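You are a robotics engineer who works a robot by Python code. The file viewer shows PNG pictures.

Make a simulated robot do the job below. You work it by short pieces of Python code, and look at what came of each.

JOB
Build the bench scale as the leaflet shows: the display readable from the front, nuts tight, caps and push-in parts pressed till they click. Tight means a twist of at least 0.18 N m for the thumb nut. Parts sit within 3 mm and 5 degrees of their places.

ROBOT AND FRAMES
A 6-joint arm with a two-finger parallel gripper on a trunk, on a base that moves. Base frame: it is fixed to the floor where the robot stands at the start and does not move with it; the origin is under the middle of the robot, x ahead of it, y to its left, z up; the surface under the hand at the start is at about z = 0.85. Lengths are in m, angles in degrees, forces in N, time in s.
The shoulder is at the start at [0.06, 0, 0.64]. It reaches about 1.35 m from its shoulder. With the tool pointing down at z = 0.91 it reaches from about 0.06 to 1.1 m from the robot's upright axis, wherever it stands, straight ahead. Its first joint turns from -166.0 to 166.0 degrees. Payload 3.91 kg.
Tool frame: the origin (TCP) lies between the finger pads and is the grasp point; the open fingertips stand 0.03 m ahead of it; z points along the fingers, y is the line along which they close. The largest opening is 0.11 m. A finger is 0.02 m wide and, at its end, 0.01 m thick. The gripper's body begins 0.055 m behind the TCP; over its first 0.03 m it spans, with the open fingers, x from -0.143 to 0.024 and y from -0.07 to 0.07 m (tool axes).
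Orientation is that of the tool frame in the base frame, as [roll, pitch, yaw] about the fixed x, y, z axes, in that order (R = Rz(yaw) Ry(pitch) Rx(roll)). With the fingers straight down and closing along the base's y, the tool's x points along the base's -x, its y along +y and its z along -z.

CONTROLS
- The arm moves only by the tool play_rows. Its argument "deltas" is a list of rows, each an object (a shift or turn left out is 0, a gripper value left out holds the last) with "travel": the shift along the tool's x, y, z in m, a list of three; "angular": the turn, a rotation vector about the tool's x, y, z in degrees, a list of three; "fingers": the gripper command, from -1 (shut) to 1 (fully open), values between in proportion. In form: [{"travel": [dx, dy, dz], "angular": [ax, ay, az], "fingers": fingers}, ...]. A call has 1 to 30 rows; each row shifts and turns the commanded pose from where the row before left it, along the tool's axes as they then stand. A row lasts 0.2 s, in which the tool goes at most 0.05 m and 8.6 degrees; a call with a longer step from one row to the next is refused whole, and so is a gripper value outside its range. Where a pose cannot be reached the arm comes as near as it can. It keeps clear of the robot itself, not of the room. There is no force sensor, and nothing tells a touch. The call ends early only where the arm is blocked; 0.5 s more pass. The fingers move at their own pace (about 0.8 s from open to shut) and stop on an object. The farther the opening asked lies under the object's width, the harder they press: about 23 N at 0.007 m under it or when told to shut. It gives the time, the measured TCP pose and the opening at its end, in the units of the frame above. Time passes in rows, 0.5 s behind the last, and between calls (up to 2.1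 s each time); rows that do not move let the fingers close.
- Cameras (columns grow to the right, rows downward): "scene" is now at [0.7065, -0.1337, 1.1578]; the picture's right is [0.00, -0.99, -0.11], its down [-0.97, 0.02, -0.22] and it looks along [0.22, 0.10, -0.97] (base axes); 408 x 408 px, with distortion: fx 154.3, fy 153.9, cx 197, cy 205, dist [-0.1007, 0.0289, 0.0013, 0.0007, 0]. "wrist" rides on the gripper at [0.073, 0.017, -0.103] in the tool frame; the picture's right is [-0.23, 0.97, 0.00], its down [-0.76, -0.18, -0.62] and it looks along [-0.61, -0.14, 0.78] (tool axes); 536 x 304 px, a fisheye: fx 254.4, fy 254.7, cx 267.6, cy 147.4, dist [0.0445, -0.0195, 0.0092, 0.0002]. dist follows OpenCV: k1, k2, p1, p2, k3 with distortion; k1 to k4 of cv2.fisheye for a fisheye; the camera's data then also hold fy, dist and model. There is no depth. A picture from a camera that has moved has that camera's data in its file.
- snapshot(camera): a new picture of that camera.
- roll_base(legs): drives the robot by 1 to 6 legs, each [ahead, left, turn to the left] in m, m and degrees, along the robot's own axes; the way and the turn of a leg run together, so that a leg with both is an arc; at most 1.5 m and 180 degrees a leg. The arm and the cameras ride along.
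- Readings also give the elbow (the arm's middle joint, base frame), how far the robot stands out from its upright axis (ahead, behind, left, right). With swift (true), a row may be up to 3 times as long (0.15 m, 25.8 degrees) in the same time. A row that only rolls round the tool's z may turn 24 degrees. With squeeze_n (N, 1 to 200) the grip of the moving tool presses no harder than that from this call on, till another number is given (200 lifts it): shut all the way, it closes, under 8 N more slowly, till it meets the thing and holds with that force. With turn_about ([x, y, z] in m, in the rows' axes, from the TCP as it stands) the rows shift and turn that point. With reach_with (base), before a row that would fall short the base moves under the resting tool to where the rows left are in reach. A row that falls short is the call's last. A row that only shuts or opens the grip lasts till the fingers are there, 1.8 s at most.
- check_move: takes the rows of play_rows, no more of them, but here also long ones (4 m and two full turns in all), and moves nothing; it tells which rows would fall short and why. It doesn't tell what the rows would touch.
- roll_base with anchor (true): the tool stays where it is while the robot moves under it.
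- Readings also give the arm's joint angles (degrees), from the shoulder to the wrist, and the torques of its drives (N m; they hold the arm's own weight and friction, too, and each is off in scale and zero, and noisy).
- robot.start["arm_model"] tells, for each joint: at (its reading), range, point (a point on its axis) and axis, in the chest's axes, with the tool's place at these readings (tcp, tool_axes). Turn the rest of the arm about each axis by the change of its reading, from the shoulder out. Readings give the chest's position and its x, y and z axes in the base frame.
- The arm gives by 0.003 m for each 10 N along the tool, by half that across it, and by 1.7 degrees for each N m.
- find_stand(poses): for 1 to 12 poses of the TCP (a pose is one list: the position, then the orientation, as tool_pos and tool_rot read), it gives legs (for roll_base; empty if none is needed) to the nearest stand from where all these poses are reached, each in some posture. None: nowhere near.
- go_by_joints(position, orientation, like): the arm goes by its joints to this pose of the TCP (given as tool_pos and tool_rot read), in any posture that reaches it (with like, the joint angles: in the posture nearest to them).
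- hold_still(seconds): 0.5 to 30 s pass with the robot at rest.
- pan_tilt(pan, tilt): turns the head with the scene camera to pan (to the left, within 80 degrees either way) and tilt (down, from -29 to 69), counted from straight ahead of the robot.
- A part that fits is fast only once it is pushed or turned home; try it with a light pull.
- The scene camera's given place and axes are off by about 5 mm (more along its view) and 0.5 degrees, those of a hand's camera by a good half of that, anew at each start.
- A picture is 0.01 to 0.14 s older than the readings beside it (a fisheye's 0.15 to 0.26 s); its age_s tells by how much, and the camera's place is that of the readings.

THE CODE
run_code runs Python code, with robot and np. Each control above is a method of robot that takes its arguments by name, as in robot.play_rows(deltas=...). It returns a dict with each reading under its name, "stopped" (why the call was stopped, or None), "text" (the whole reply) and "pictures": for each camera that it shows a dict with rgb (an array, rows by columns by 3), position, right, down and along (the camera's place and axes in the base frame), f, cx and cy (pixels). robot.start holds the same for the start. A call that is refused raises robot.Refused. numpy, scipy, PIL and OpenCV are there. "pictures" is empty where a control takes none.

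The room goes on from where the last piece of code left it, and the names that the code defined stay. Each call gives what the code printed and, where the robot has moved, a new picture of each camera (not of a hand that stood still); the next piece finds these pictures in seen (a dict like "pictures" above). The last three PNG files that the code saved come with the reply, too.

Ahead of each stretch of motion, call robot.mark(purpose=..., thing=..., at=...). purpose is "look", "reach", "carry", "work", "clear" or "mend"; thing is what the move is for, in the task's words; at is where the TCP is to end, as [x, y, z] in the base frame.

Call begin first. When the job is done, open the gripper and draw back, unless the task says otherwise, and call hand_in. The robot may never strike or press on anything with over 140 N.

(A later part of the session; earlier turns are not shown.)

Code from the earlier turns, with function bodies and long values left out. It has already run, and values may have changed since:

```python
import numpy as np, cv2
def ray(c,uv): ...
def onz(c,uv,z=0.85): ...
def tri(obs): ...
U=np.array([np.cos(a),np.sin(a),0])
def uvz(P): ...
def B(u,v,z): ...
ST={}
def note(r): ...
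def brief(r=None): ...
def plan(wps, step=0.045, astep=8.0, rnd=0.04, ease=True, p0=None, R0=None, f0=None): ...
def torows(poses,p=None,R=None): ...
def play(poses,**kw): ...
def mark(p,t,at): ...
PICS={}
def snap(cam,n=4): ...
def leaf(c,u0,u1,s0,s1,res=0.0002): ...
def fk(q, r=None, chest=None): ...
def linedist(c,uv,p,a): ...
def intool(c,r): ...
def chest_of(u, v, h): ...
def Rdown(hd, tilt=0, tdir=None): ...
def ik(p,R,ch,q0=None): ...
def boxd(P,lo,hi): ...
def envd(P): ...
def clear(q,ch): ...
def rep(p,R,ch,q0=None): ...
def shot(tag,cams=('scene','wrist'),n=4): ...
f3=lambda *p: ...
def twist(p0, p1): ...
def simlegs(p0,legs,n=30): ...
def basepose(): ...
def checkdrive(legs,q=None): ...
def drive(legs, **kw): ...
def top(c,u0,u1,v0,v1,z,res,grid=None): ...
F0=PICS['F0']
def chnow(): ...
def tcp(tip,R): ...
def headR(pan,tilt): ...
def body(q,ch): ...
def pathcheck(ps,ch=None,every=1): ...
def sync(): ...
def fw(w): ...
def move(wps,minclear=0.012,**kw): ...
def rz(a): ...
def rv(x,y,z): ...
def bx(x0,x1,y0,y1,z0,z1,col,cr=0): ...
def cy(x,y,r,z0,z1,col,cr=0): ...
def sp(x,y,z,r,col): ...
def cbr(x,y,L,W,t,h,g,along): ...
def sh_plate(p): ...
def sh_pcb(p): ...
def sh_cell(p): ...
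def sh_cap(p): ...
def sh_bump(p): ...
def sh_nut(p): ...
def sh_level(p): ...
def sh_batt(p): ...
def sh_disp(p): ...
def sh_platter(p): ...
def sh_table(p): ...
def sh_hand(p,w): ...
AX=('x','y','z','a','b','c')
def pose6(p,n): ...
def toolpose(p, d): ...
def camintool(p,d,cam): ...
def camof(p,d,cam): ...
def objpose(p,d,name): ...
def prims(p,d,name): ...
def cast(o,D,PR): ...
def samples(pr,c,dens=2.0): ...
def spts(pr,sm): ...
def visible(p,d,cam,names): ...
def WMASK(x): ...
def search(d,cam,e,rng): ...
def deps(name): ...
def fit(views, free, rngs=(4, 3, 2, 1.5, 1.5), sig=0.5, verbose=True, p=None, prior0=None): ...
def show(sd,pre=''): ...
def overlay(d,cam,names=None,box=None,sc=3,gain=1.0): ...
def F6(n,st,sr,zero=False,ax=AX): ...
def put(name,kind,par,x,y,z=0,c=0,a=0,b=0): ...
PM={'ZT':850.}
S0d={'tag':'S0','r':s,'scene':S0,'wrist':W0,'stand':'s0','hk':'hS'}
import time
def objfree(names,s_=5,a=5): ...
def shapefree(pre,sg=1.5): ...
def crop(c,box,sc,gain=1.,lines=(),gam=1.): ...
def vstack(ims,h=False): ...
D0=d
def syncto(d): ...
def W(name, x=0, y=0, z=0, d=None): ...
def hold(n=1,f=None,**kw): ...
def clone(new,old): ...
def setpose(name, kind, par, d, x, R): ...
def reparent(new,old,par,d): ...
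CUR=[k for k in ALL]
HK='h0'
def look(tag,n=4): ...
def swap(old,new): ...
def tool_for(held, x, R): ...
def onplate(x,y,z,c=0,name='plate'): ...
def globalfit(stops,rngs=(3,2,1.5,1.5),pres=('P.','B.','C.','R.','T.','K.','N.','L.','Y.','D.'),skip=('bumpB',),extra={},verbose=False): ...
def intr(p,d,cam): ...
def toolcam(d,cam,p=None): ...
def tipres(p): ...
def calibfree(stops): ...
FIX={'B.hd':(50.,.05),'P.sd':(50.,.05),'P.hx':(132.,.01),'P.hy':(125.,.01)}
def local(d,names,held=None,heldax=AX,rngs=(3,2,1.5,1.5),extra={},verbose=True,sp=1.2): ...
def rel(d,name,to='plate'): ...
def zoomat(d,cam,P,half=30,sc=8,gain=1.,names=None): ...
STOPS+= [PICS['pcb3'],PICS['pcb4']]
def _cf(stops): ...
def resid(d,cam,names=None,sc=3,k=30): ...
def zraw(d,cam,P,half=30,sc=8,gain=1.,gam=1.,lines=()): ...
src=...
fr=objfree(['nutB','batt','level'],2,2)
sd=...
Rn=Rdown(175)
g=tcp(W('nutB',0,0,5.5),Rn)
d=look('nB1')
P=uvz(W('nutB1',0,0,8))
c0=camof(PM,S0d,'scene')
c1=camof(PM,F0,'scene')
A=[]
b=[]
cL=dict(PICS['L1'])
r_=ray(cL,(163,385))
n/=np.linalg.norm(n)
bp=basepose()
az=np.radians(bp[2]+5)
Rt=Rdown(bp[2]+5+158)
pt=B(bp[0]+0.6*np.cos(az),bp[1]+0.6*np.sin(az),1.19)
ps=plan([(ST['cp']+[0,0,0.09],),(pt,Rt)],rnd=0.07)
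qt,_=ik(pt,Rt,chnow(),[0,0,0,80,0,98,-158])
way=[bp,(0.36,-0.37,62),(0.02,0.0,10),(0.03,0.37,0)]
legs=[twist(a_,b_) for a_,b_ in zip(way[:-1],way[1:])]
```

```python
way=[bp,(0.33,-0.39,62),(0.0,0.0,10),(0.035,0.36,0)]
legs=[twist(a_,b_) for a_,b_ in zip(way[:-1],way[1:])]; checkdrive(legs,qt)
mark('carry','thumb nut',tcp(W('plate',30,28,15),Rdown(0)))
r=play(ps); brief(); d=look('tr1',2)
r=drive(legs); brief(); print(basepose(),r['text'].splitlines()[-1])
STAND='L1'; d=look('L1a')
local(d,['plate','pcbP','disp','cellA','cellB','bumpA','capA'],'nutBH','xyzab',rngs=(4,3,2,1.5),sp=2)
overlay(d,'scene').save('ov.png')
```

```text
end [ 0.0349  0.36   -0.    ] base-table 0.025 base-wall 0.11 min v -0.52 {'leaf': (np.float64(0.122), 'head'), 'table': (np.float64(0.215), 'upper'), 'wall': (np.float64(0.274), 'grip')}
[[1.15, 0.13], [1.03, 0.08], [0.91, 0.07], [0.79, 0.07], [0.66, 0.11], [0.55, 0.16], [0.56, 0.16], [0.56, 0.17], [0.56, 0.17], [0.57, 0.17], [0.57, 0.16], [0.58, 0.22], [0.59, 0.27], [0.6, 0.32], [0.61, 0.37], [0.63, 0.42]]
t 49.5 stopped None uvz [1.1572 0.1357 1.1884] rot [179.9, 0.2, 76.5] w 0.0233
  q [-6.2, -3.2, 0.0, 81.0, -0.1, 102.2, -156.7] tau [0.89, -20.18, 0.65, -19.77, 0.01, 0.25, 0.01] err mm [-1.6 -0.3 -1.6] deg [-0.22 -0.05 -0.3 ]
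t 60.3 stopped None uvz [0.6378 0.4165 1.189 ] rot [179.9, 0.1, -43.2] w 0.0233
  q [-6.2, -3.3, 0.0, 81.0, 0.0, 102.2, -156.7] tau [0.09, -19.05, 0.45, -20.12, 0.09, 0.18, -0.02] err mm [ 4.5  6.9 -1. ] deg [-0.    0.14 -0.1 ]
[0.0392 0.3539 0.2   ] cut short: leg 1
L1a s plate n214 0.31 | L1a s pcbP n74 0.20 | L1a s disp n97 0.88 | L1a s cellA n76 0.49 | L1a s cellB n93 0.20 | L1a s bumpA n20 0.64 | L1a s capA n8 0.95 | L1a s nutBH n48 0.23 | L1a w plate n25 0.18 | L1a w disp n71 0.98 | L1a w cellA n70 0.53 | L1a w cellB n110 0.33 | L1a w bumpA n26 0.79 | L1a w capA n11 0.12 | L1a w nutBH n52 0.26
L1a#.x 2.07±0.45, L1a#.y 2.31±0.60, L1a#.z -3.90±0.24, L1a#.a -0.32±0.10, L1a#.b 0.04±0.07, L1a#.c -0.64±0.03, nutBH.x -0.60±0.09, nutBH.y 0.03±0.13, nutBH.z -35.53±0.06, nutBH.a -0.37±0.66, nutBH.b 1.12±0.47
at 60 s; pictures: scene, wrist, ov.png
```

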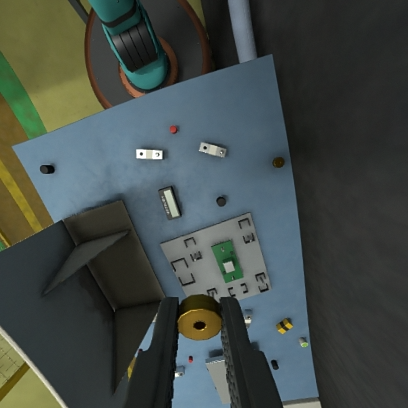

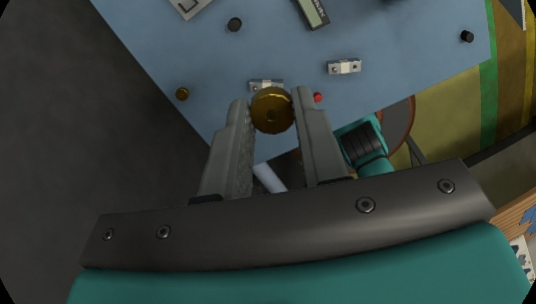

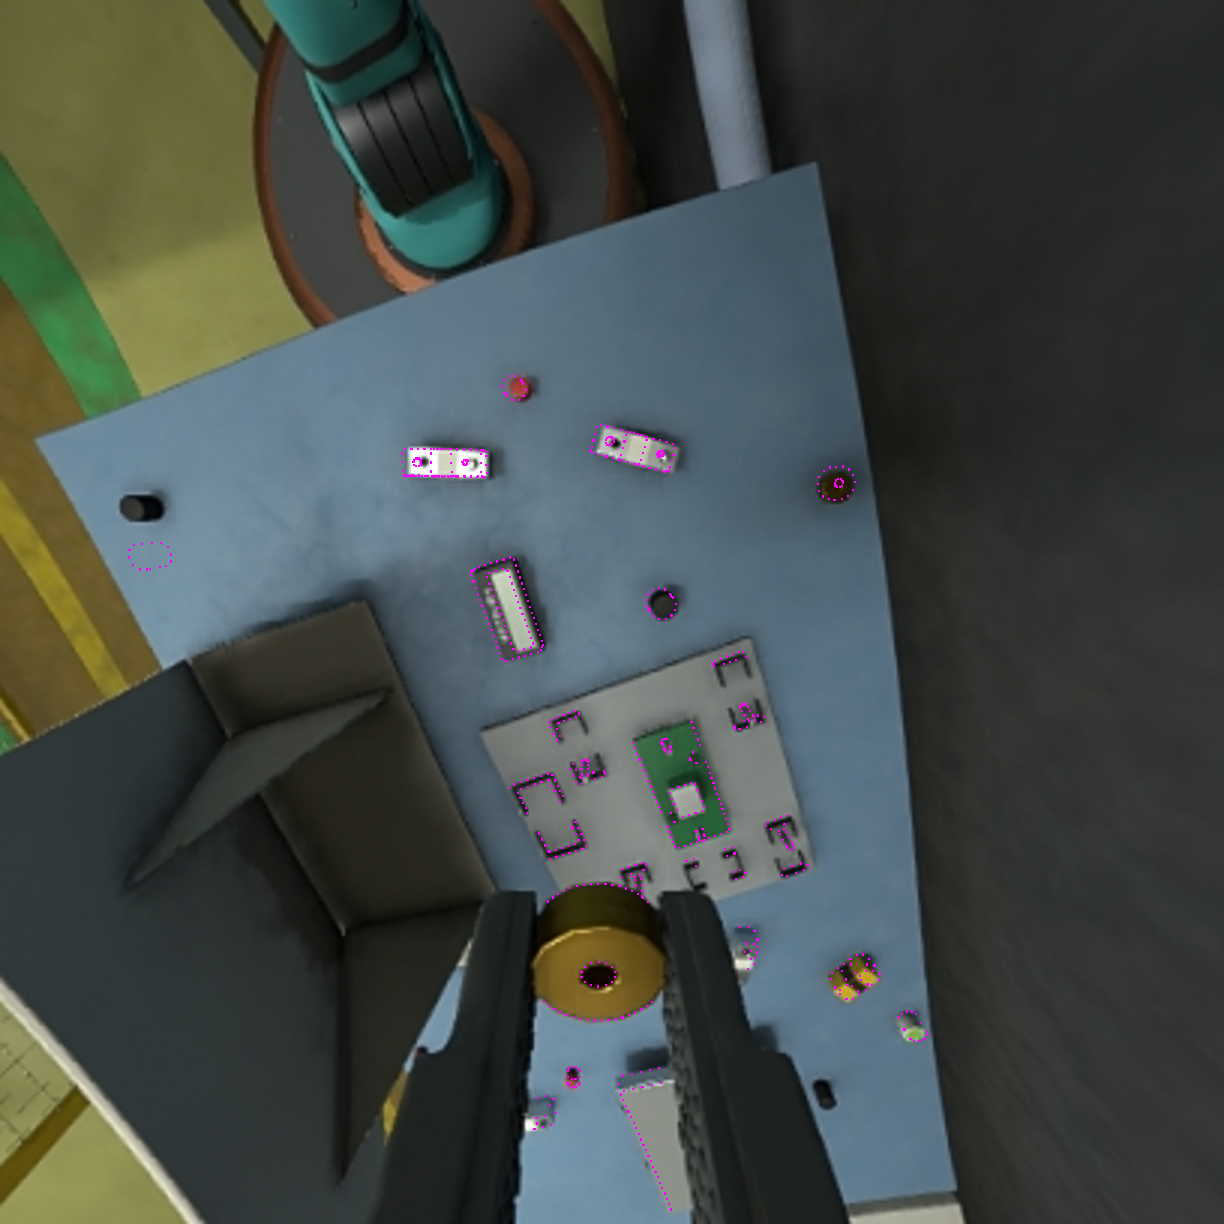

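```python
q=onz(camof(PM,d,'scene'),f3(143,508),0.858); PM['bumpB.x'],PM['bumpB.y']=q[0]*1000,q[1]*1000
for a_ in AX: PM['L1a#.'+a_]=0.
left=['disp','cellA','cellB','bumpA','capA','nutA','bumpB']
fr=F6('L1a#',1,.15,True); fr.update(F6('L1@',8,.6,True,'xyc')); fr.update(objfree(left,3,2))
sd=fit([(d,cam,['plate','pcbP','batt','level']+left) for cam in('scene','wrist')]+[(S0d,cam,left[:-1]) for cam in('scene','wrist')]+[(PICS['pcb3'],'scene',['disp','bumpA'])],fr,rngs=(4,3,2,1.5,1.5)); show(sd)
t1=PICS['tr1']
vstack([zraw(t1,'scene',uvz(W('nutB1',0,0,2)),20,12,1.3,.8),zraw(t1,'wrist',uvz(W('nutB1',0,0,2)),20,12,1.3,.8),zraw(d,'scene',uvz(W('nutB1',0,0,2)),20,12,1.3,.8)],True).save('ov.png')
```

```text
L1a s plate n216 0.29 | L1a s pcbP n73 0.25 | L1a s batt n31 0.55 | L1a s level n13 0.62 | L1a s disp n97 0.80 | L1a s cellA n76 0.46 | L1a s cellB n94 0.20 | L1a s bumpA n20 0.65 | L1a s capA n9 1.06 | L1a s nutA n20 0.59 | L1a s bumpB n14 0.31 | L1a w plate n25 0.24 | L1a w disp n70 1.06 | L1a w cellA n70 0.49 | L1a w cellB n111 0.28 | L1a w bumpA n26 0.86 | L1a w capA n11 0.13 | L1a w nutA n24 0.75 | L1a w bumpB n24 0.11 | S0 s disp n113 0.11 | S0 s cellA n74 0.18 | S0 s cellB n80 0.23 | S0 s bumpA n19 0.18 | S0 s capA n18 0.17 | S0 s nutA n17 0.54 | S0 w disp n39 0.11 | S0 w cellA n92 0.24 | S0 w cellB n113 0.29 | S0 w capA n24 0.14 | S0 w nutA n17 0.55 | pcb3 s disp n165 0.13 | pcb3 s bumpA n48 0.07
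L1a#.x 0.03±0.99, L1a#.y -0.00±0.99, L1a#.z -3.48±0.24, L1a#.a -0.25±0.10, L1a#.b 0.03±0.06, L1a#.c -0.03±0.15, L1@.x 1.89±1.05, L1@.y -0.17±1.25, L1@.c -0.52±0.15, disp.x 627.88±0.07, disp.y 351.22±0.04, disp.c -0.17±0.11, cellA.x 536.52±0.16, cellA.y 483.04±0.21, cellA.c 58.48±0.60, cellB.x 503.71±0.13, cellB.y 343.36±0.16, cellB.c 70.03±0.43, bumpA.x 660.17±0.12, bumpA.y 471.88±0.09, capA.x 467.85±0.21, capA.y 411.50±0.25, nutA.x 606.98±0.31, nutA.y 627.57±0.51, bumpB.x 450.90±0.48, bumpB.y 79.46±0.58
at 60 s; pictures: ov.png
```

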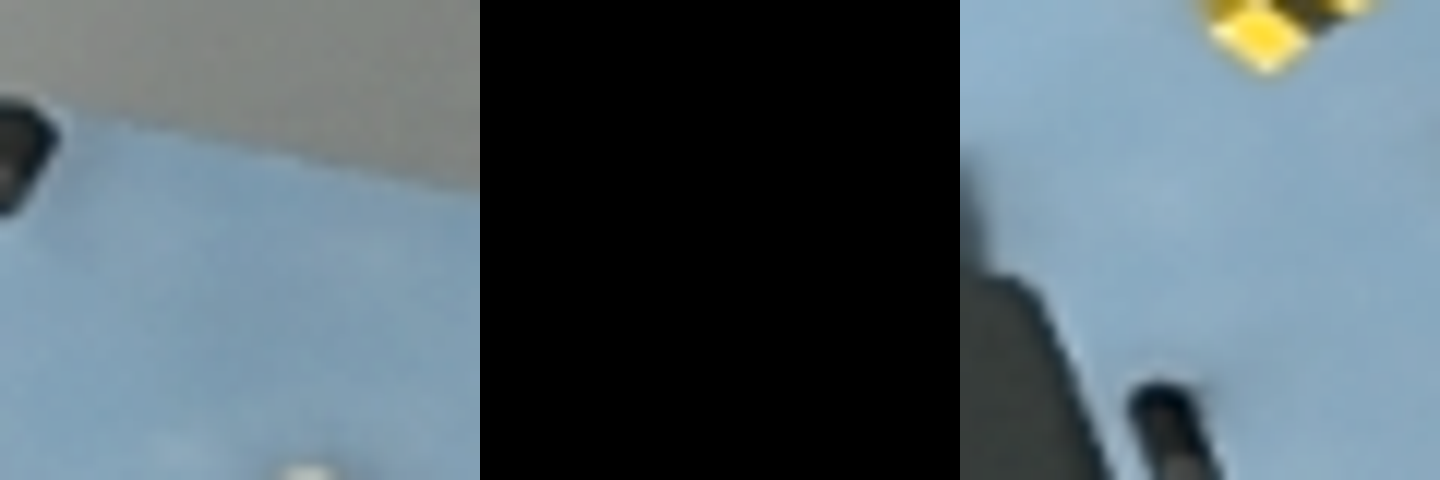

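```python
P0={k:PM['plate.'+k] for k in 'xyc'}; print(P0)
for a_ in AX: PM['L1a#.'+a_]=0.; PM['L1@.'+a_]=0.
fr=F6('L1a#',1,.15,True); fr.update(F6('L1@',3,.2,True,'xyc')); fr.update(objfree(left,3,2)); fr.update(objfree(['plate'],5,2))
sd=fit([(d,cam,['plate','pcbP','batt','level','platter']+left) for cam in('scene','wrist')]+[(S0d,cam,left[:-1]) for cam in('scene','wrist')]+[(PICS['pcb3'],'scene',['disp','bumpA'])],fr,rngs=(4,3,2,1.5,1.5)); show(sd)
P1={k:PM['plate.'+k] for k in 'xyc'}
for tag in('pcb2','pcb3','pcb4','pcb5'):
    x=PICS[tag]; x['hk']='h0'; bak=dict(PM)
    for k in 'xyc': PM['plate.'+k]=P0[k]
    fr=F6(tag+'#',1,.15,True); fr.update(objfree(['plate'],5,2))
    sd=fit([(x,cam,['plate','disp','bumpA','cellA']) for cam in('scene','wrist')],fr,rngs=(4,3,2,1.5,1.5)); show(sd); PM.update(bak)
```

```text
{'x': np.float64(851.5766923893073), 'y': np.float64(420.4378491100005), 'c': np.float64(4.073649046895532)}
L1a s plate n220 0.20 | L1a s pcbP n74 0.19 | L1a s batt n33 0.38 | L1a s level n16 0.24 | L1a s platter n33 0.17 | L1a s disp n60 0.87 | L1a s cellA n74 0.34 | L1a s cellB n92 0.20 | L1a s bumpA n20 1.37 | L1a s capA n7 1.10 | L1a s nutA n19 0.76 | L1a s bumpB n14 0.36 | L1a w plate n22 0.57 | L1a w disp n80 0.22 | L1a w cellA n71 0.48 | L1a w cellB n112 0.33 | L1a w bumpA n31 0.28 | L1a w capA n11 0.21 | L1a w nutA n26 0.32 | L1a w bumpB n24 0.09 | S0 s disp n113 0.11 | S0 s cellA n73 0.22 | S0 s cellB n80 0.20 | S0 s bumpA n19 0.19 | S0 s capA n18 0.16 | S0 s nutA n17 0.55 | S0 w disp n39 0.11 | S0 w cellA n91 0.25 | S0 w cellB n113 0.29 | S0 w capA n24 0.14 | S0 w nutA n17 0.58 | pcb3 s disp n163 0.13 | pcb3 s bumpA n48 0.07
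L1a#.x 0.26±0.95, L1a#.y 0.23±0.95, L1a#.z -2.93±0.30, L1a#.a -0.18±0.09, L1a#.b 0.08±0.05, L1a#.c -0.12±0.12, L1@.x 2.39±1.00, L1@.y 2.10±1.13, L1@.c -0.25±0.12, disp.x 627.90±0.07, disp.y 351.20±0.04, disp.c -0.19±0.11, cellA.x 536.51±0.16, cellA.y 483.64±0.20, cellA.c 59.17±0.59, cellB.x 503.82±0.13, cellB.y 343.79±0.15, cellB.c 70.06±0.43, bumpA.x 660.19±0.11, bumpA.y 471.84±0.09, capA.x 467.75±0.22, capA.y 411.95±0.27, nutA.x 607.02±0.31, nutA.y 627.36±0.48, bumpB.x 452.12±0.47, bumpB.y 80.26±0.60, plate.x 852.42±0.26, plate.y 423.32±0.23, plate.c 3.99±0.10
pcb2 s plate n797 0.17 | pcb2 s disp n150 0.18 | pcb2 s bumpA n33 0.10 | pcb2 s cellA n11 1.08 | pcb2 w plate n434 0.36
pcb2#.x -0.04±0.17, pcb2#.y 0.24±0.35, pcb2#.z 0.49±0.05, pcb2#.a -0.12±0.03, pcb2#.b 0.01±0.02, pcb2#.c 0.09±0.07, plate.x 851.57±0.15, plate.y 420.89±0.29, plate.c 4.19±0.08
pcb3 s plate n639 0.14 | pcb3 s disp n163 0.14 | pcb3 s bumpA n48 0.07 | pcb3 s cellA n12 1.20 | pcb3 w plate n493 0.14 | pcb3 w bumpA n10 0.13
pcb3#.x 0.42±0.12, pcb3#.y -0.55±0.22, pcb3#.z 0.45±0.04, pcb3#.a 0.06±0.02, pcb3#.b 0.16±0.02, pcb3#.c 0.09±0.06, plate.x 851.46±0.09, plate.y 420.37±0.22, plate.c 4.05±0.06
pcb4 s plate n561 0.21 | pcb4 s disp n104 0.15 | pcb4 s bumpA n53 0.11 | pcb4 w plate n644 0.14
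pcb4#.x -0.67±0.11, pcb4#.y -0.09±0.23, pcb4#.z 0.40±0.04, pcb4#.a -0.02±0.02, pcb4#.b 0.00±0.02, pcb4#.c 0.03±0.06, plate.x 851.70±0.09, plate.y 420.41±0.23, plate.c 4.10±0.06
pcb5 s plate n480 0.46 | pcb5 s disp n101 0.23 | pcb5 s bumpA n53 0.17 | pcb5 w plate n659 0.25
pcb5#.x 0.07±0.11, pcb5#.y 0.23±0.23, pcb5#.z -0.78±0.04, pcb5#.a 0.00±0.02, pcb5#.b -0.02±0.02, pcb5#.c 0.00±0.06, plate.x 851.80±0.09, plate.y 419.46±0.24, plate.c 3.72±0.07
at 60 s; pictures: none, as the robot has not moved
```

```python
for k in 'xyc': PM['plate.'+k]=P0[k]
old=d; d=look('L1b')
for cam in('scene','wrist'): print(cam,np.abs(d[cam]['rgb'].astype(int)-old[cam]['rgb']).max(),d[cam]['position']-old[cam]['position'])
for a_ in AX: PM['L1a#.'+a_]=0.; PM['L1@.'+a_]=0.
for cam in('scene','wrist'):
    for a_ in AX: PM['L1b#.'+a_]=0.
    fr=F6('L1b#',4,.5,True)
    sd=fit([(d,cam,['plate','pcbP','batt','level','platter']+left[:-1])],fr,rngs=(4,3,2,1.5,1.5)); show(sd)
    if cam=='scene': resid(d,'scene',k=25).save('r1.png')
c=camof(PM,d,'scene'); print(uvz(d['scene']['position']),c['position'])
```

```text
scene 3 [0. 0. 0.]
wrist 6 [0. 0. 0.]
L1b s plate n218 0.16 | L1b s pcbP n74 0.16 | L1b s batt n32 0.24 | L1b s level n17 0.36 | L1b s platter n34 0.18 | L1b s disp n96 0.12 | L1b s cellA n85 0.30 | L1b s cellB n95 0.21 | L1b s bumpA n20 0.12 | L1b s capA n14 0.13 | L1b s nutA n22 0.33
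L1b#.x 0.98±0.35, L1b#.y -0.78±0.63, L1b#.z -1.97±0.32, L1b#.a -0.14±0.11, L1b#.b 0.10±0.06, L1b#.c -0.11±0.03
L1b w plate n32 0.14 | L1b w disp n78 0.20 | L1b w cellA n81 0.35 | L1b w cellB n112 0.33 | L1b w bumpA n31 0.05 | L1b w capA n11 0.07 | L1b w nutA n26 0.26
L1b#.x 1.29±1.31, L1b#.y 4.35±1.21, L1b#.z -0.75±0.45, L1b#.a -0.26±0.21, L1b#.b -0.21±0.22, L1b#.c 0.05±0.06
[0.5566 0.4416 1.2217] [0.5564 0.4432 1.2281]
at 60 s; pictures: r1.png
```

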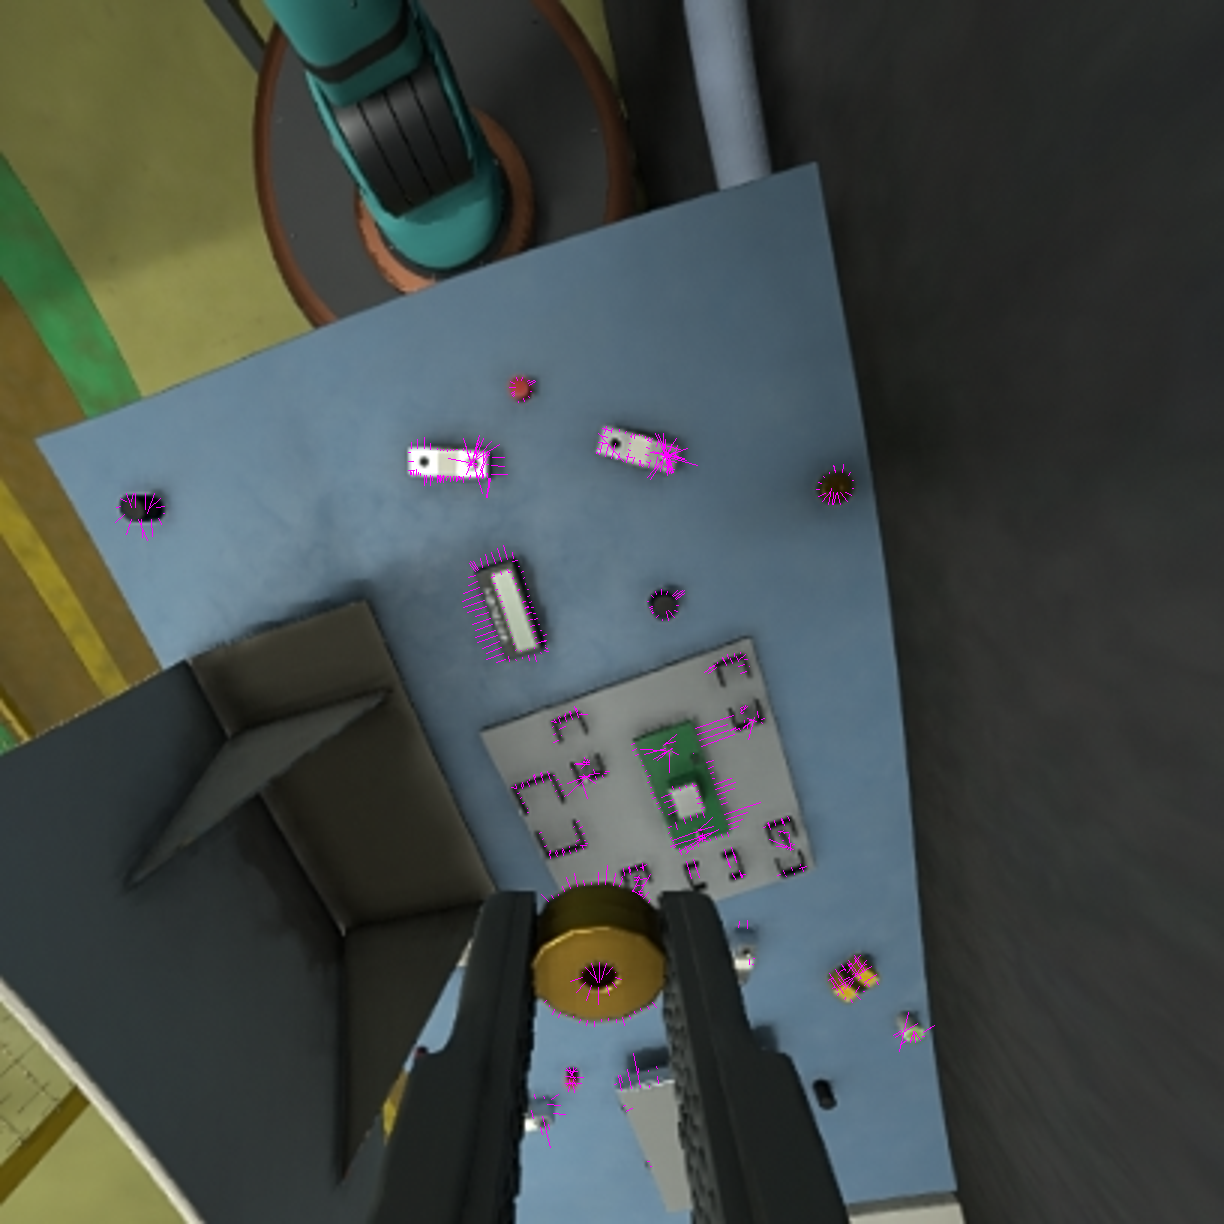

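```python
for a_ in AX: PM['L1b#.'+a_]=0.; PM['h5%.'+a_]=0.
PM['L1b#.z']=-1.5; PM['L1b#.x']=1.
STOPS+=[PICS['pcb5'],PICS['nB0'],PICS['nB1'],PICS['L1b']]
def calibfree(stops):
    fr=_cf(stops); fr.update({'F.x':(9.,1.5),'F.y':(0.,.4),'F.z':(30.,.3)})
    for n in('sc.','wc.'): fr.update({n+'f':(0.,.5),n+'g':(0.,.1),n+'u':(0.,1.5),n+'v':(0.,1.5),n+'k':(0.,.5)})
    return fr
for x in (S0d,F0,D0): x['objs']=[k for k in x['objs'] if k!='bumpB']
t0=time.time()
sd=globalfit(STOPS,rngs=(3,2.5,2,1.5,1.5),verbose=True,extra=FIX,skip=(),pres=('P.','B.','C.','R.','T.','K.','N.','L.','Y.','D.')); print(time.time()-t0)
show(sd,('sc.','wc.','hp','h0','F.','ZT','s0@','L1','P.','B.','N.','pcbH','pcbP','nutBH','plate.')); print(tipres(PM).round(1))
```

```text
S0 s plate n418 0.14 | S0 s pcb n80 0.11 | S0 s capB n17 0.16 | S0 s capC n17 0.17 | S0 s capD n13 0.40 | S0 s capA n18 0.14 | S0 s cellC n50 0.20 | S0 s platter n74 0.24 | S0 s batt n32 0.18 | S0 s level n15 0.34 | S0 s nutB n11 0.28 | S0 s bumpC n7 0.08 | S0 s nutA n17 0.32 | S0 s bumpA n19 0.14 | S0 s disp n113 0.11 | S0 s cellA n73 0.22 | S0 s cellB n79 0.21 | S0 w plate n26 0.26 | S0 w capA n24 0.12 | S0 w nutA n14 0.33 | S0 w disp n39 0.07 | S0 w cellA n92 0.21 | S0 w cellB n106 0.25 | F0 s plate n177 0.13 | F0 s pcb n75 0.16 | F0 s capB n16 0.17 | F0 s capC n19 0.24 | F0 s capD n16 0.16 | F0 s capA n11 0.27 | F0 s cellC n47 0.27 | F0 s platter n170 0.11 | F0 s batt n34 0.21 | F0 s level n14 0.27 | F0 s nutB n28 0.18 | F0 s bumpC n20 0.10 | F0 s bumpD n15 0.14 | F0 s cellD n61 0.20 | F0 s nutA n9 0.16 | F0 s bumpA n13 0.18 | F0 s disp n19 0.23 | F0 s cellA n22 0.26 | F0 s cellB n21 0.25 | F0 w plate n22 0.12 | F0 w pcb n109 0.11 | F0 w capB n17 0.16 | F0 w capC n22 0.17 | F0 w platter n152 0.25 | F0 w bumpC n20 0.13 | F0 w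 cellD n48 0.27 | pcb0 s plate n402 0.12 | pcb0 s pcb n238 0.19 | pcb0 s capB n37 0.10 | pcb0 s capC n25 0.11 | pcb0 s capD n25 0.19 | pcb0 s cellC n100 0.23 | pcb0 s platter n37 0.26 | pcb0 s bumpD n15 0.07 | pcb0 w plate n163 0.17 | pcb0 w pcb n185 0.17 | pcb0 w capB n30 0.28 | pcb0 w cellC n148 0.20 | pcb1 s plate n152 0.15 | pcb1 s pcb1 n167 0.24 | pcb1 s capB n60 0.11 | pcb1 w pcb1 n189 0.19 | pcb1 w cellC n161 0.26 | pcb2 s plate n797 0.16 | pcb2 s pcbH n159 0.18 | pcb2 s nutA n3 0.94 | pcb2 s bumpA n33 0.08 | pcb2 s disp n154 0.22 | pcb2 s cellA n9 0.34 | pcb2 w plate n422 0.85 | pcb2 w pcbH n199 0.20 | pcb3 s plate n643 0.13 | pcb3 s pcbH n160 0.15 | pcb3 s nutA n9 0.67 | pcb3 s bumpA n48 0.11 | pcb3 s disp n166 0.13 | pcb3 s cellA n12 0.71 | pcb3 w plate n489 0.15 | pcb3 w pcbH n207 0.17 | pcb3 w bumpA n9 0.07 | pcb4 s plate n564 0.17 | pcb4 s pcbH n147 0.16 | pcb4 s bumpA n53 0.19 | pcb4 s disp n104 0.14 | pcb4 w plate n639 0.21 | pcb4 w pcbH n154 0.17 | pcb5 s plate n537 0.54 | pcb5 s pcbH n142 0.14 | pcb5 s bumpA n53 0.20 | pcb5 s disp n101 0.26 | pcb5 w plate n656 0.20 | pcb5 w pcbH n150 0.19 | nB0 s cellC n30 0.13 | nB0 s platter n77 0.41 | nB0 s batt n150 0.28 | nB0 s level n52 0.12 | nB0 s nutB n64 0.23 | nB0 s bumpC n43 0.11 | nB0 w platter n88 0.16 | nB0 w level n33 0.14 | nB0 w nutB n80 0.23 | nB1 s platter n15 0.19 | nB1 s batt n107 0.16 | nB1 s level n52 0.38 | nB1 s nutB1 n46 0.20 | nB1 s bumpC n15 0.11 | nB1 w platter n26 0.83 | nB1 w level n54 0.29 | nB1 w nutB1 n45 0.15 | L1b s plate n212 0.27 | L1b s pcbP n70 0.11 | L1b s capC n16 0.17 | L1b s capA n14 1.05 | L1b s cellC n14 0.23 | L1b s platter n32 0.30 | L1b s batt n30 0.23 | L1b s level n11 0.21 | L1b s nutBH n46 0.16 | L1b s cellD n12 0.13 | L1b s nutA n21 0.45 | L1b s bumpA n20 0.72 | L1b s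 bumpB n16 0.34 | L1b s disp n97 0.74 | L1b s cellA n85 0.67 | L1b s cellB n93 0.31 | L1b w plate n33 0.31 | L1b w capA n11 0.10 | L1b w nutBH n50 0.18 | L1b w nutA n26 0.22 | L1b w bumpA n31 0.39 | L1b w bumpB n24 0.12 | L1b w disp n80 0.37 | L1b w cellA n76 0.33 | L1b w cellB n113 0.20
63.66545343399048
sc.x -2.31±0.50, sc.y 0.84±0.50, sc.z -8.20±0.51, sc.a -0.00±0.08, sc.b 0.29±0.07, sc.c -0.22±0.07, wc.x -2.62±0.23, wc.y -3.49±0.20, wc.z 2.03±0.35, wc.a 0.18±0.08, wc.b -0.06±0.13, wc.c 0.20±0.05, hp.x 0.03±0.46, hp.y -0.04±0.47, hp.z -0.01±0.43, hp.a 0.01±0.05, hp.b -0.01±0.05, hp.c -0.00±0.05, s0@.x 0.08±0.79, s0@.y -0.77±0.78, s0@.c 0.03±0.08, h0%.a -0.02±0.05, h0%.b 0.03±0.05, L1b#.x 0.83±0.76, L1b#.y 0.96±0.77, L1b#.z -1.11±0.48, L1b#.a -0.07±0.07, L1b#.b 0.05±0.06, L1b#.c -0.16±0.09, L1@.x 0.83±0.76, L1@.y 0.96±0.77, L1@.c -0.11±0.08, ZT 849.81±0.44, F.x 9.29±0.14, F.y 0.71±0.12, F.z 30.01±0.28, sc.f 0.27±0.09, sc.g -0.03±0.05, sc.u -0.48±0.11, sc.v -0.66±0.14, sc.k -0.01±0.03, wc.f 0.34±0.09, wc.g -0.08±0.06, wc.u -0.85±0.60, wc.v 0.29±0.39, wc.k 0.09±0.06, plate.x 851.55±0.34, plate.y 420.21±0.52, plate.c 4.10±0.06, pcbH.x -3.06±0.15, pcbH.y 0.03±0.12, pcbH.z -37.59±0.34, pcbH.a -0.39±0.16, pcbH.b 17.68±0.07, pcbH.c 180.08±0.08, pcbP.x -19.19±0.46, pcbP.y 29.42±0.49, pcbP.c 0.02±0.43, nutBH.x -0.52±0.17, nutBH.y -0.03±0.19, nutBH.z -35.39±0.33, nutBH.a -0.13±0.81, nutBH.b 0.35±0.58, P.hx 132.00±0.01, P.hy 125.00±0.01, P.t 9.81±0.12, P.yF -46.74±0.40, P.yB 102.70±0.42, P.cx 89.81±0.09, P.cL 30.63±0.04, P.cW 10.68±0.03, P.w 2.73±0.03, P.h 6.50±0.04, P.g 12.06±0.04, P.po 17.91±0.04, P.pr 3.01±0.03, P.ph 24.46±0.15, P.sx -20.20±0.12, P.sd 50.49±0.12, P.sy 28.33±0.41, P.oh 6.00±0.01, P.sr 2.80±0.01, P.sh 23.51±0.25, P.bx 89.03±0.14, P.by 28.19±0.41, P.bL 24.65±0.10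, P.bW 14.33±0.11, P.bg 12.16±0.19, P.dx -29.85±0.05, P.dy -99.64±0.41, P.dL 40.58±0.05, P.dW 17.54±0.03, P.dg 12.23±0.06, P.rx 79.90±0.10, P.ry -99.68±0.41, P.ro 16.43±0.05, P.ri 12.10±0.06, P.rh 5.58±0.08, P.or 6.00±0.01, B.hx 63.74±0.08, B.hy 26.97±0.04, B.t 3.44±0.15, B.cx 15.77±0.03, B.cy 11.44±0.06, B.ch 17.95±0.07, B.hd 50.02±0.10, B.hr 3.82±0.06, B.kx 26.81±0.11, B.ky 18.95±0.06, B.ka 4.83±0.11, B.kb 4.02±0.05, B.kh 2.07±0.31, N.r 12.66±0.06, N.h 14.68±0.14, N.hr 3.18±0.09, N.z 5.01±0.20
[-0.6 -0.1 -0.4  0.3  0.8 -0.1 -1.1  0.1 -1.2  0.8  1.  -0.5 -0.5 -0.2]
at 60 s; pictures: none, as the robot has not moved
```

```python
def look(tag,n=3,wait=True):
    if wait: note(robot.hold_still(seconds=0.5))
    d=shot(tag,n=n); d.update(stand=STAND,hk=HK,objs=list(CUR),settled=wait); return d
old=d; d=look('L1c'); print(old['r']['tool_pos'],d['r']['tool_pos'],old['r']['tool_rot'],d['r']['tool_rot'],d['scene']['age_s'],d['wrist']['age_s'])
for cam in('scene','wrist'):
    a_=cv2.cvtColor(d[cam]['rgb'],cv2.COLOR_RGB2GRAY).astype(np.float32); b_=cv2.cvtColor(old[cam]['rgb'],cv2.COLOR_RGB2GRAY).astype(np.float32)
    sl=(slice(100,280),slice(120,290)) if cam=='scene' else (slice(0,80),slice(150,400))
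    M=np.eye(2,3,dtype=np.float32); cv2.findTransformECC(a_[sl].copy(),b_[sl].copy(),M,cv2.MOTION_TRANSLATION); print(cam,M[:,2])
for a_ in AX: PM['L1@.'+a_]=0.
local(d,['plate','pcbP','batt','level','platter']+left,sp=2.)
```

```text
[0.7563, 0.0908, 1.189] [0.7575, 0.0906, 1.1878] [179.9, 0.1, -43.2] [179.9, 0.1, -43.2] 0.038 0.218
scene [ 0.3113 -0.0237]
wrist [ 1.031  -0.3446]
L1c s plate n213 0.17 | L1c s pcbP n73 0.38 | L1c s batt n30 0.16 | L1c s level n15 0.24 | L1c s platter n32 0.18 | L1c s disp n97 0.24 | L1c s cellA n84 0.34 | L1c s cellB n94 0.35 | L1c s bumpA n20 0.16 | L1c s capA n14 0.14 | L1c s nutA n21 0.14 | L1c s bumpB n16 0.48 | L1c w plate n32 0.31 | L1c w disp n80 0.24 | L1c w cellA n76 0.28 | L1c w cellB n110 0.30 | L1c w bumpA n31 0.29 | L1c w capA n11 0.15 | L1c w nutA n28 0.30 | L1c w bumpB n24 0.34
L1c#.x 0.31±0.28, L1c#.y 0.56±0.38, L1c#.z 0.27±0.18, L1c#.a 0.01±0.06, L1c#.b 0.07±0.04, L1c#.c -0.03±0.02
at 61 s; pictures: scene, wrist
```

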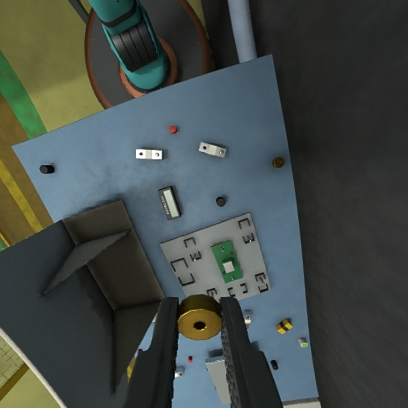

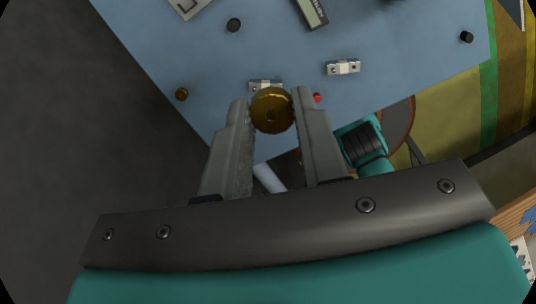

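```python
STOPS[-1]=d
syncto(d); Rn=Rdown(163)
def upright_for(held,P,hd):
    # upright tool pose that puts the held object's origin at base point P
    R=Rdown(hd); t,_=pose6(PM,held); return P-R@np.diag([-1.,1,-1])@t,R
SR=(PM['P.sx']+50.2,PM['P.sy']); SL=(PM['P.sx']-50.2,PM['P.sy'])
p1,Rn=upright_for('nutBH',W('plate',*SR,33),163)
r=move([(p1+[0,0,0.05]-0.02*U,Rn),(p1,Rn)],rnd=0.04)
d=look('nB2'); local(d,['plate','pcbP'],'nutBH','xyzab',extra=F6('pcbP',1,1,ax='xyzc')); print('nut on plate',rel(d,'nutBH'),SR)
P=uvz(W('plate',*SR,25))
vstack([zoomat(d,'scene',P,45,8,1.5),zoomat(d,'wrist',P,45,8,1.8)],True).save('ov.png')
```

```text
rows 9 ikerr 0.0000 {'leaf': (156, 'grip'), 'table': (89, 'head'), 'wall': (245, 'grip')} q5 80.0 100.0 q6 -157.0 -156.0
t 63.2 stopped None uvz [0.8787 0.4507 0.9291] rot [-179.7, -0.1, -43.3] w 0.0233
  q [-6.6, 18.3, 0.0, 81.7, 0.2, 79.6, -156.3] tau [1.05, -42.12, 0.43, -21.2, 0.13, 0.19, -0.03] err mm [-0.3  0.1  1.1] deg [ 0.15 -0.28  0.  ]
nB2 s plate n864 0.17 | nB2 s pcbP n261 0.25 | nB2 s nutBH n48 0.13 | nB2 w plate n631 0.26 | nB2 w pcbP n62 0.21 | nB2 w nutBH n30 0.25
nB2#.x -0.76±0.03, nB2#.y 0.26±0.04, nB2#.z 0.26±0.03, nB2#.a -0.04±0.02, nB2#.b 0.01±0.02, nB2#.c 0.14±0.01, nutBH.x -0.68±0.12, nutBH.y -0.08±0.14, nutBH.z -35.50±0.08, nutBH.a 0.02±0.65, nutBH.b 0.37±0.45, pcbP.x -19.93±0.05, pcbP.y 28.22±0.05, pcbP.z 5.61±0.07, pcbP.c 0.17±0.07
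nut on plate [ 29.4   28.66  34.14   0.05  -0.52 159.04] (np.float64(30.000174868450205), np.float64(28.32963460517259))
at 64 s; pictures: scene, wrist, ov.png
```

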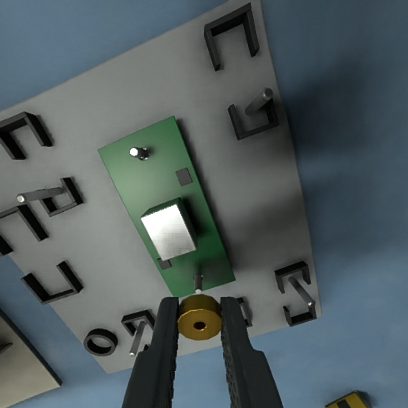

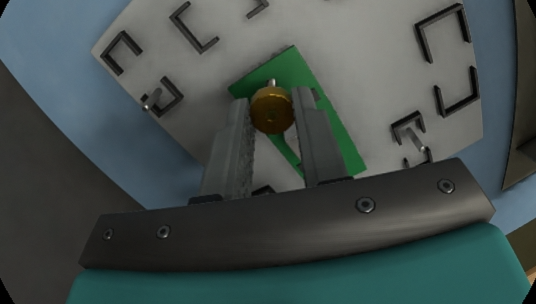

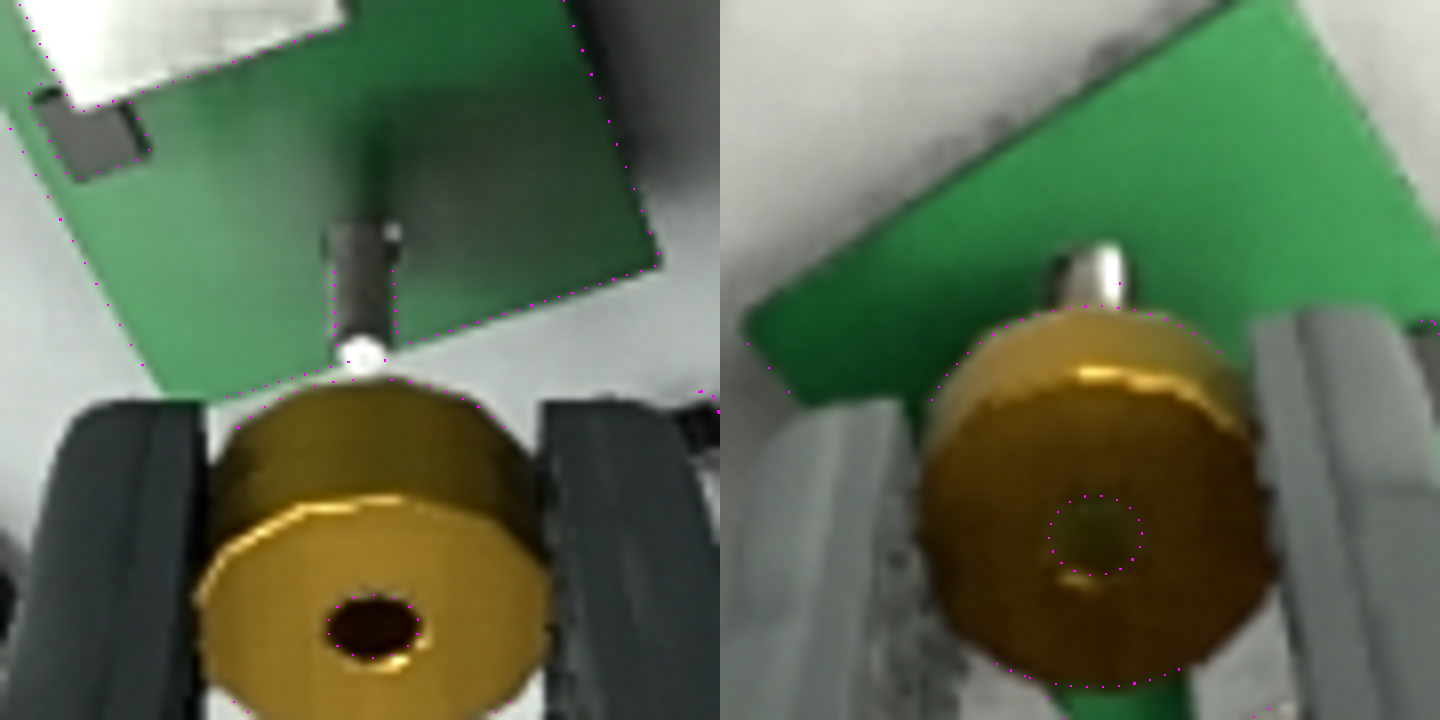

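```python
PM.update({'P.sx':-20.,'P.sd':50.,'P.sy':28.0}); FIX.update({'P.sx':(-20.,.2),'P.sd':(50.,.05),'P.sy':(28.,.01)}); SR=(30.,28.); SL=(-70.,28.)
STOPS.append(d); syncto(d)
def tau(n=1): return np.array(ST['r']['joint torques'])
p1,_=upright_for('nutBH',W('plate',*SR,26),163); p2,_=upright_for('nutBH',W('plate',*SR,19),163)
r=move([(p1,Rn),(p2,Rn)],step=0.005,rnd=0.001)
d=look('nB3'); brief(); local(d,['plate','pcbP'],'nutBH','xyzab'); print('nut on plate',rel(d,'nutBH'))
P=uvz(W('plate',*SR,25))
vstack([zoomat(d,'scene',P,45,8,1.5),zoomat(d,'wrist',P,45,8,1.8)],True).save('ov.png')
```

```text
rows 5 ikerr 0.0000 {'leaf': (173, 'elbow'), 'table': (76, 'head'), 'wall': (245, 'grip')} q5 78.0 79.0 q6 -156.0 -156.0
t 65.3 stopped None uvz [0.8786 0.4526 0.9146] rot [179.7, -0.1, -43.3] w 0.0233
  q [-6.7, 18.7, 0.0, 82.8, -0.3, 78.4, -156.1] tau [0.16, -43.23, 0.53, -21.36, 0.06, 0.16, 0.03] err mm [0.8 2.1 0.5] deg [-0.29  0.13 -0.  ]
t 65.8 stopped None uvz [0.8784 0.4528 0.9146] rot [179.7, -0.1, -43.3] w 0.0233
  q [-6.7, 18.7, 0.0, 82.8, -0.3, 78.4, -156.1] tau [0.27, -42.47, 0.74, -21.05, 0.12, 0.24, 0.03] err mm [0.7 2.3 0.5] deg [-0.29  0.13 -0.  ]
nB3 s plate n762 0.20 | nB3 s pcbP n260 0.25 | nB3 s nutBH n38 0.22 | nB3 w plate n694 0.33 | nB3 w pcbP n37 0.20 | nB3 w nutBH n33 0.26
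nB3#.x 0.42±0.02, nB3#.y -2.20±0.03, nB3#.z -0.90±0.02, nB3#.a 0.04±0.01, nB3#.b 0.05±0.02, nB3#.c 0.14±0.01, nutBH.x -0.78±0.14, nutBH.y 0.02±0.16, nutBH.z -35.50±0.10, nutBH.a 0.08±0.71, nutBH.b 0.28±0.65
nut on plate [ 30.07  27.88  18.59  -0.44  -0.17 159.05]
at 66 s; pictures: scene, wrist, ov.png
```

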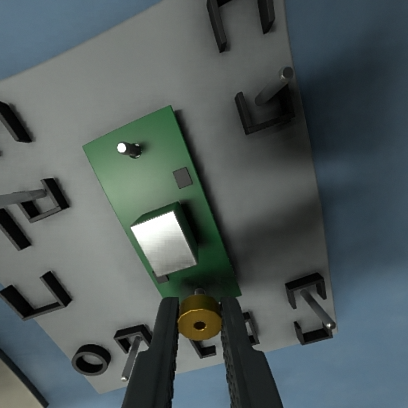

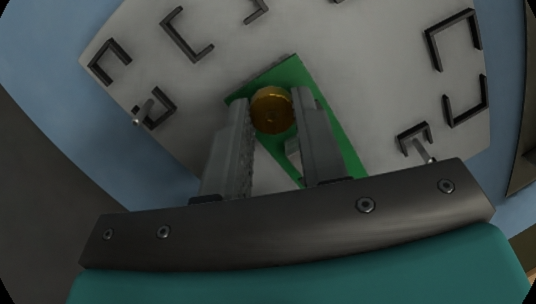

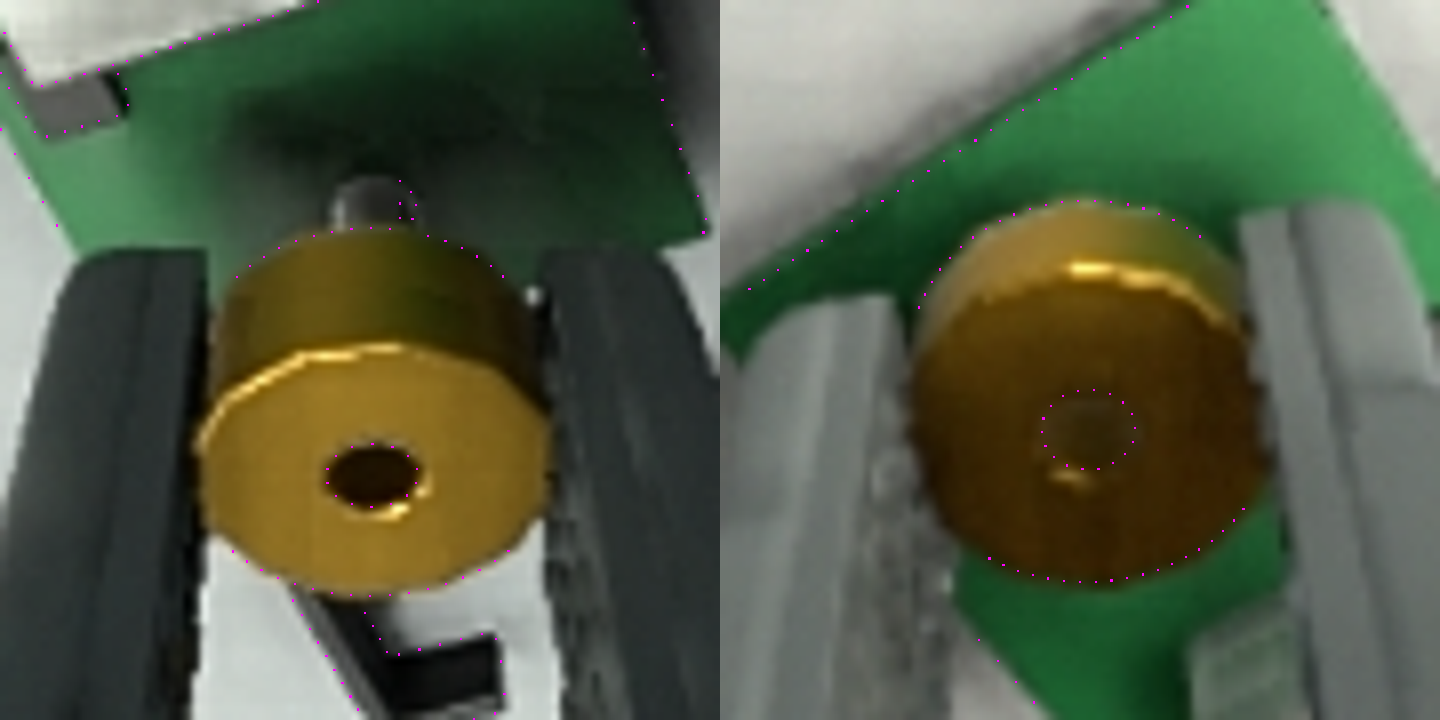

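```python
STOPS.append(d); syncto(d)
p2,_=upright_for('nutBH',W('plate',*SR,12),163)
r=move([(p2,Rn)],step=0.004)
d=look('nB4'); brief(); local(d,['plate','pcbP'],'nutBH','xyzab'); print('nut on plate',rel(d,'nutBH'))
```

```text
rows 3 ikerr 0.0000 {'leaf': (172, 'elbow'), 'table': (69, 'head'), 'wall': (245, 'grip')} q5 78.0 78.0 q6 -156.0 -156.0
t 66.6 stopped None uvz [0.8778 0.4513 0.9079] rot [-179.9, 0.0, -43.6] w 0.0233
  q [-6.6, 18.7, 0.0, 83.3, 0.0, 77.7, -155.9] tau [1.25, -40.48, 0.59, -18.32, 0.03, 0.72, 0.04] err mm [-0.5  1.2  0.8] deg [ 0.07 -0.07 -0.3 ]
t 67.1 stopped None uvz [0.8778 0.4513 0.9079] rot [-179.9, 0.0, -43.6] w 0.0233
  q [-6.6, 18.7, 0.0, 83.3, 0.1, 77.7, -155.9] tau [1.84, -40.44, 0.57, -18.77, 0.0, 0.53, 0.03] err mm [-0.5  1.2  0.8] deg [ 0.07 -0.07 -0.3 ]
nB4 s plate n696 0.23 | nB4 s pcbP n266 0.26 | nB4 s nutBH n39 0.18 | nB4 w plate n708 0.30 | nB4 w pcbP n24 0.19 | nB4 w nutBH n51 0.25
nB4#.x 1.14±0.02, nB4#.y -1.04±0.03, nB4#.z 0.79±0.02, nB4#.a 0.02±0.01, nB4#.b -0.06±0.02, nB4#.c 0.04±0.01, nutBH.x -0.79±0.14, nutBH.y -0.05±0.15, nutBH.z -35.59±0.09, nutBH.a -0.20±0.70, nutBH.b 0.75±0.62
nut on plate [ 30.28  27.89  13.49   0.02  -0.87 158.63]
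at 67 s; pictures: scene, wrist
```

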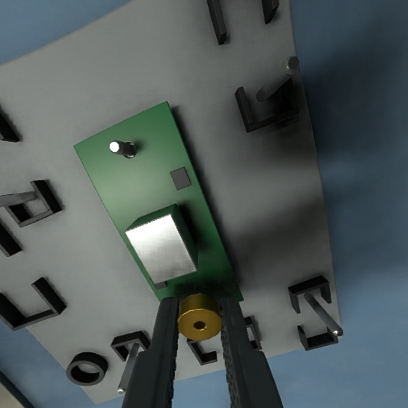

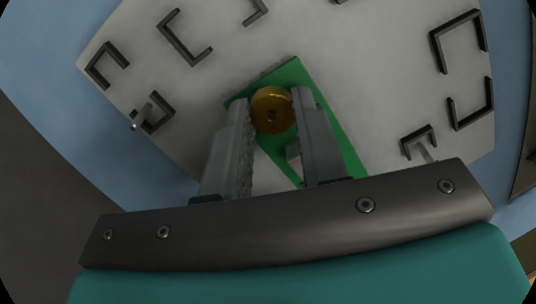

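```python
def screw(held,deg,dz,per=14):
    # clockwise about the upright axis through the held part, sinking dz
    t,_=pose6(PM,held); ax0=ST['cp']+ST['cR']@np.diag([-1.,1,-1])@t; n=int(np.ceil(abs(deg)/per))+1
    w=np.ones(n); w[0]=w[-1]=0.5; k=np.cumsum(w)/w.sum(); ps=[]
    for x in k:
        Q=rz(-deg*x); ps.append((ax0+Q@(ST['cp']-ax0)-[0,0,dz*x],Q@ST['cR'],ST['f']))
    return play(ps,swift=True)
mark('work','thumb nut',ST['cp']-[0,0,0.004])
r=screw('nutBH',200,0.002); brief()
d=look('nB5'); brief(); local(d,['plate','pcbP'],'nutBH','xyzab'); print('nut on plate',rel(d,'nutBH'))
```

```text
t 70.9 stopped None uvz [0.8803 0.4497 0.9076] rot [-180.0, 0.0, 116.5] w 0.0233
  q [-6.5, 18.9, 0.0, 83.1, 0.0, 77.8, 43.8] tau [1.7, -36.54, 0.7, -17.9, -0.34, -0.37, 0.0] err mm [ 0.  -0.3  2.5] deg [-0.   0.  -0.2]
t 71.4 stopped None uvz [0.8803 0.4497 0.9076] rot [-180.0, 0.0, 116.5] w 0.0233
  q [-6.5, 18.9, 0.0, 83.1, 0.1, 77.8, 43.9] tau [1.82, -36.44, 0.56, -17.86, -0.34, -0.42, 0.04] err mm [ 0.  -0.3  2.5] deg [-0.   0.  -0.2]
nB5 s plate n1053 0.18 | nB5 s pcbP n56 0.62 | nB5 s nutBH n45 0.24 | nB5 w plate n793 0.32 | nB5 w pcbP n188 0.66 | nB5 w nutBH n39 0.37
nB5#.x -1.02±0.02, nB5#.y -0.31±0.02, nB5#.z 0.41±0.02, nB5#.a -0.09±0.01, nB5#.b -0.09±0.01, nB5#.c 0.09±0.01, nutBH.x -0.55±0.11, nutBH.y 0.60±0.19, nutBH.z -35.22±0.08, nutBH.a -0.03±0.80, nutBH.b 1.07±0.54
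nut on plate [ 29.76  27.86  13.17   0.58   0.74 -41.21]
at 71 s; pictures: scene, wrist
```

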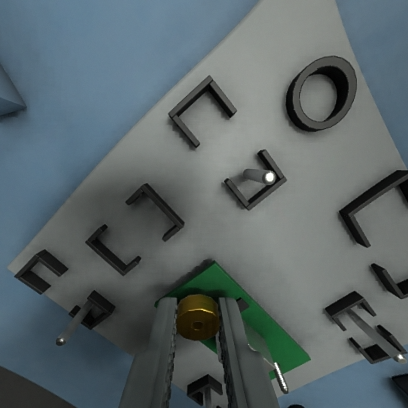

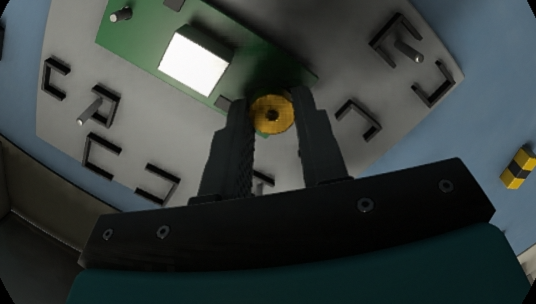

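```python
STOPS+=[PICS['nB4']]
P=uvz(W('plate',*SR,22)); im0=vstack([zoomat(d,'scene',P,40,8,1.5),zoomat(d,'wrist',P,40,8,1.8)],True)
r=screw('nutBH',122,0.0); brief()
d=look('nB6'); brief(); local(d,['plate','pcbP'],'nutBH','xyzab',extra=F6('pcbP',1,1,ax='xyzc')); print('nut on plate',rel(d,'nutBH'))
vstack([im0,vstack([zoomat(d,'scene',P,40,8,1.5),zoomat(d,'wrist',P,40,8,1.8)],True)]).save('ov.png')
```

```text
t 73.9 stopped None uvz [0.8795 0.4505 0.9067] rot [180.0, 0.2, -5.5] w 0.0233
  q [-6.6, 18.9, 0.0, 83.2, -0.1, 77.9, 166.0] tau [-0.22, -36.01, 0.22, -20.97, 0.41, -1.32, 0.04] err mm [-0.1 -0.6  1.6] deg [ 0.02  0.2  -0.2 ]
t 74.4 stopped None uvz [0.8795 0.4505 0.9067] rot [180.0, 0.3, -5.5] w 0.0233
  q [-6.6, 19.0, 0.0, 83.1, -0.1, 78.0, 166.1] tau [-0.72, -36.17, 0.14, -20.82, 0.31, -1.45, 0.07] err mm [-0.1 -0.6  1.6] deg [ 0.03  0.3  -0.2 ]
nB6 s plate n783 0.24 | nB6 s pcbP n309 0.18 | nB6 s nutBH n43 0.22 | nB6 w plate n575 0.39 | nB6 w pcbP n46 0.24 | nB6 w nutBH n56 0.23
nB6#.x -0.59±0.02, nB6#.y -0.23±0.03, nB6#.z 1.03±0.03, nB6#.a -0.03±0.02, nB6#.b 0.08±0.02, nB6#.c 0.04±0.01, nutBH.x -0.95±0.13, nutBH.y 0.03±0.19, nutBH.z -35.54±0.09, nutBH.a -0.06±0.84, nutBH.b 1.46±0.62, pcbP.x -19.90±0.04, pcbP.y 28.38±0.04, pcbP.z 5.70±0.05, pcbP.c 0.18±0.05
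nut on plate [  30.17   28.24   12.57    0.36   -1.01 -163.26]
at 74 s; pictures: scene, wrist, ov.png
```

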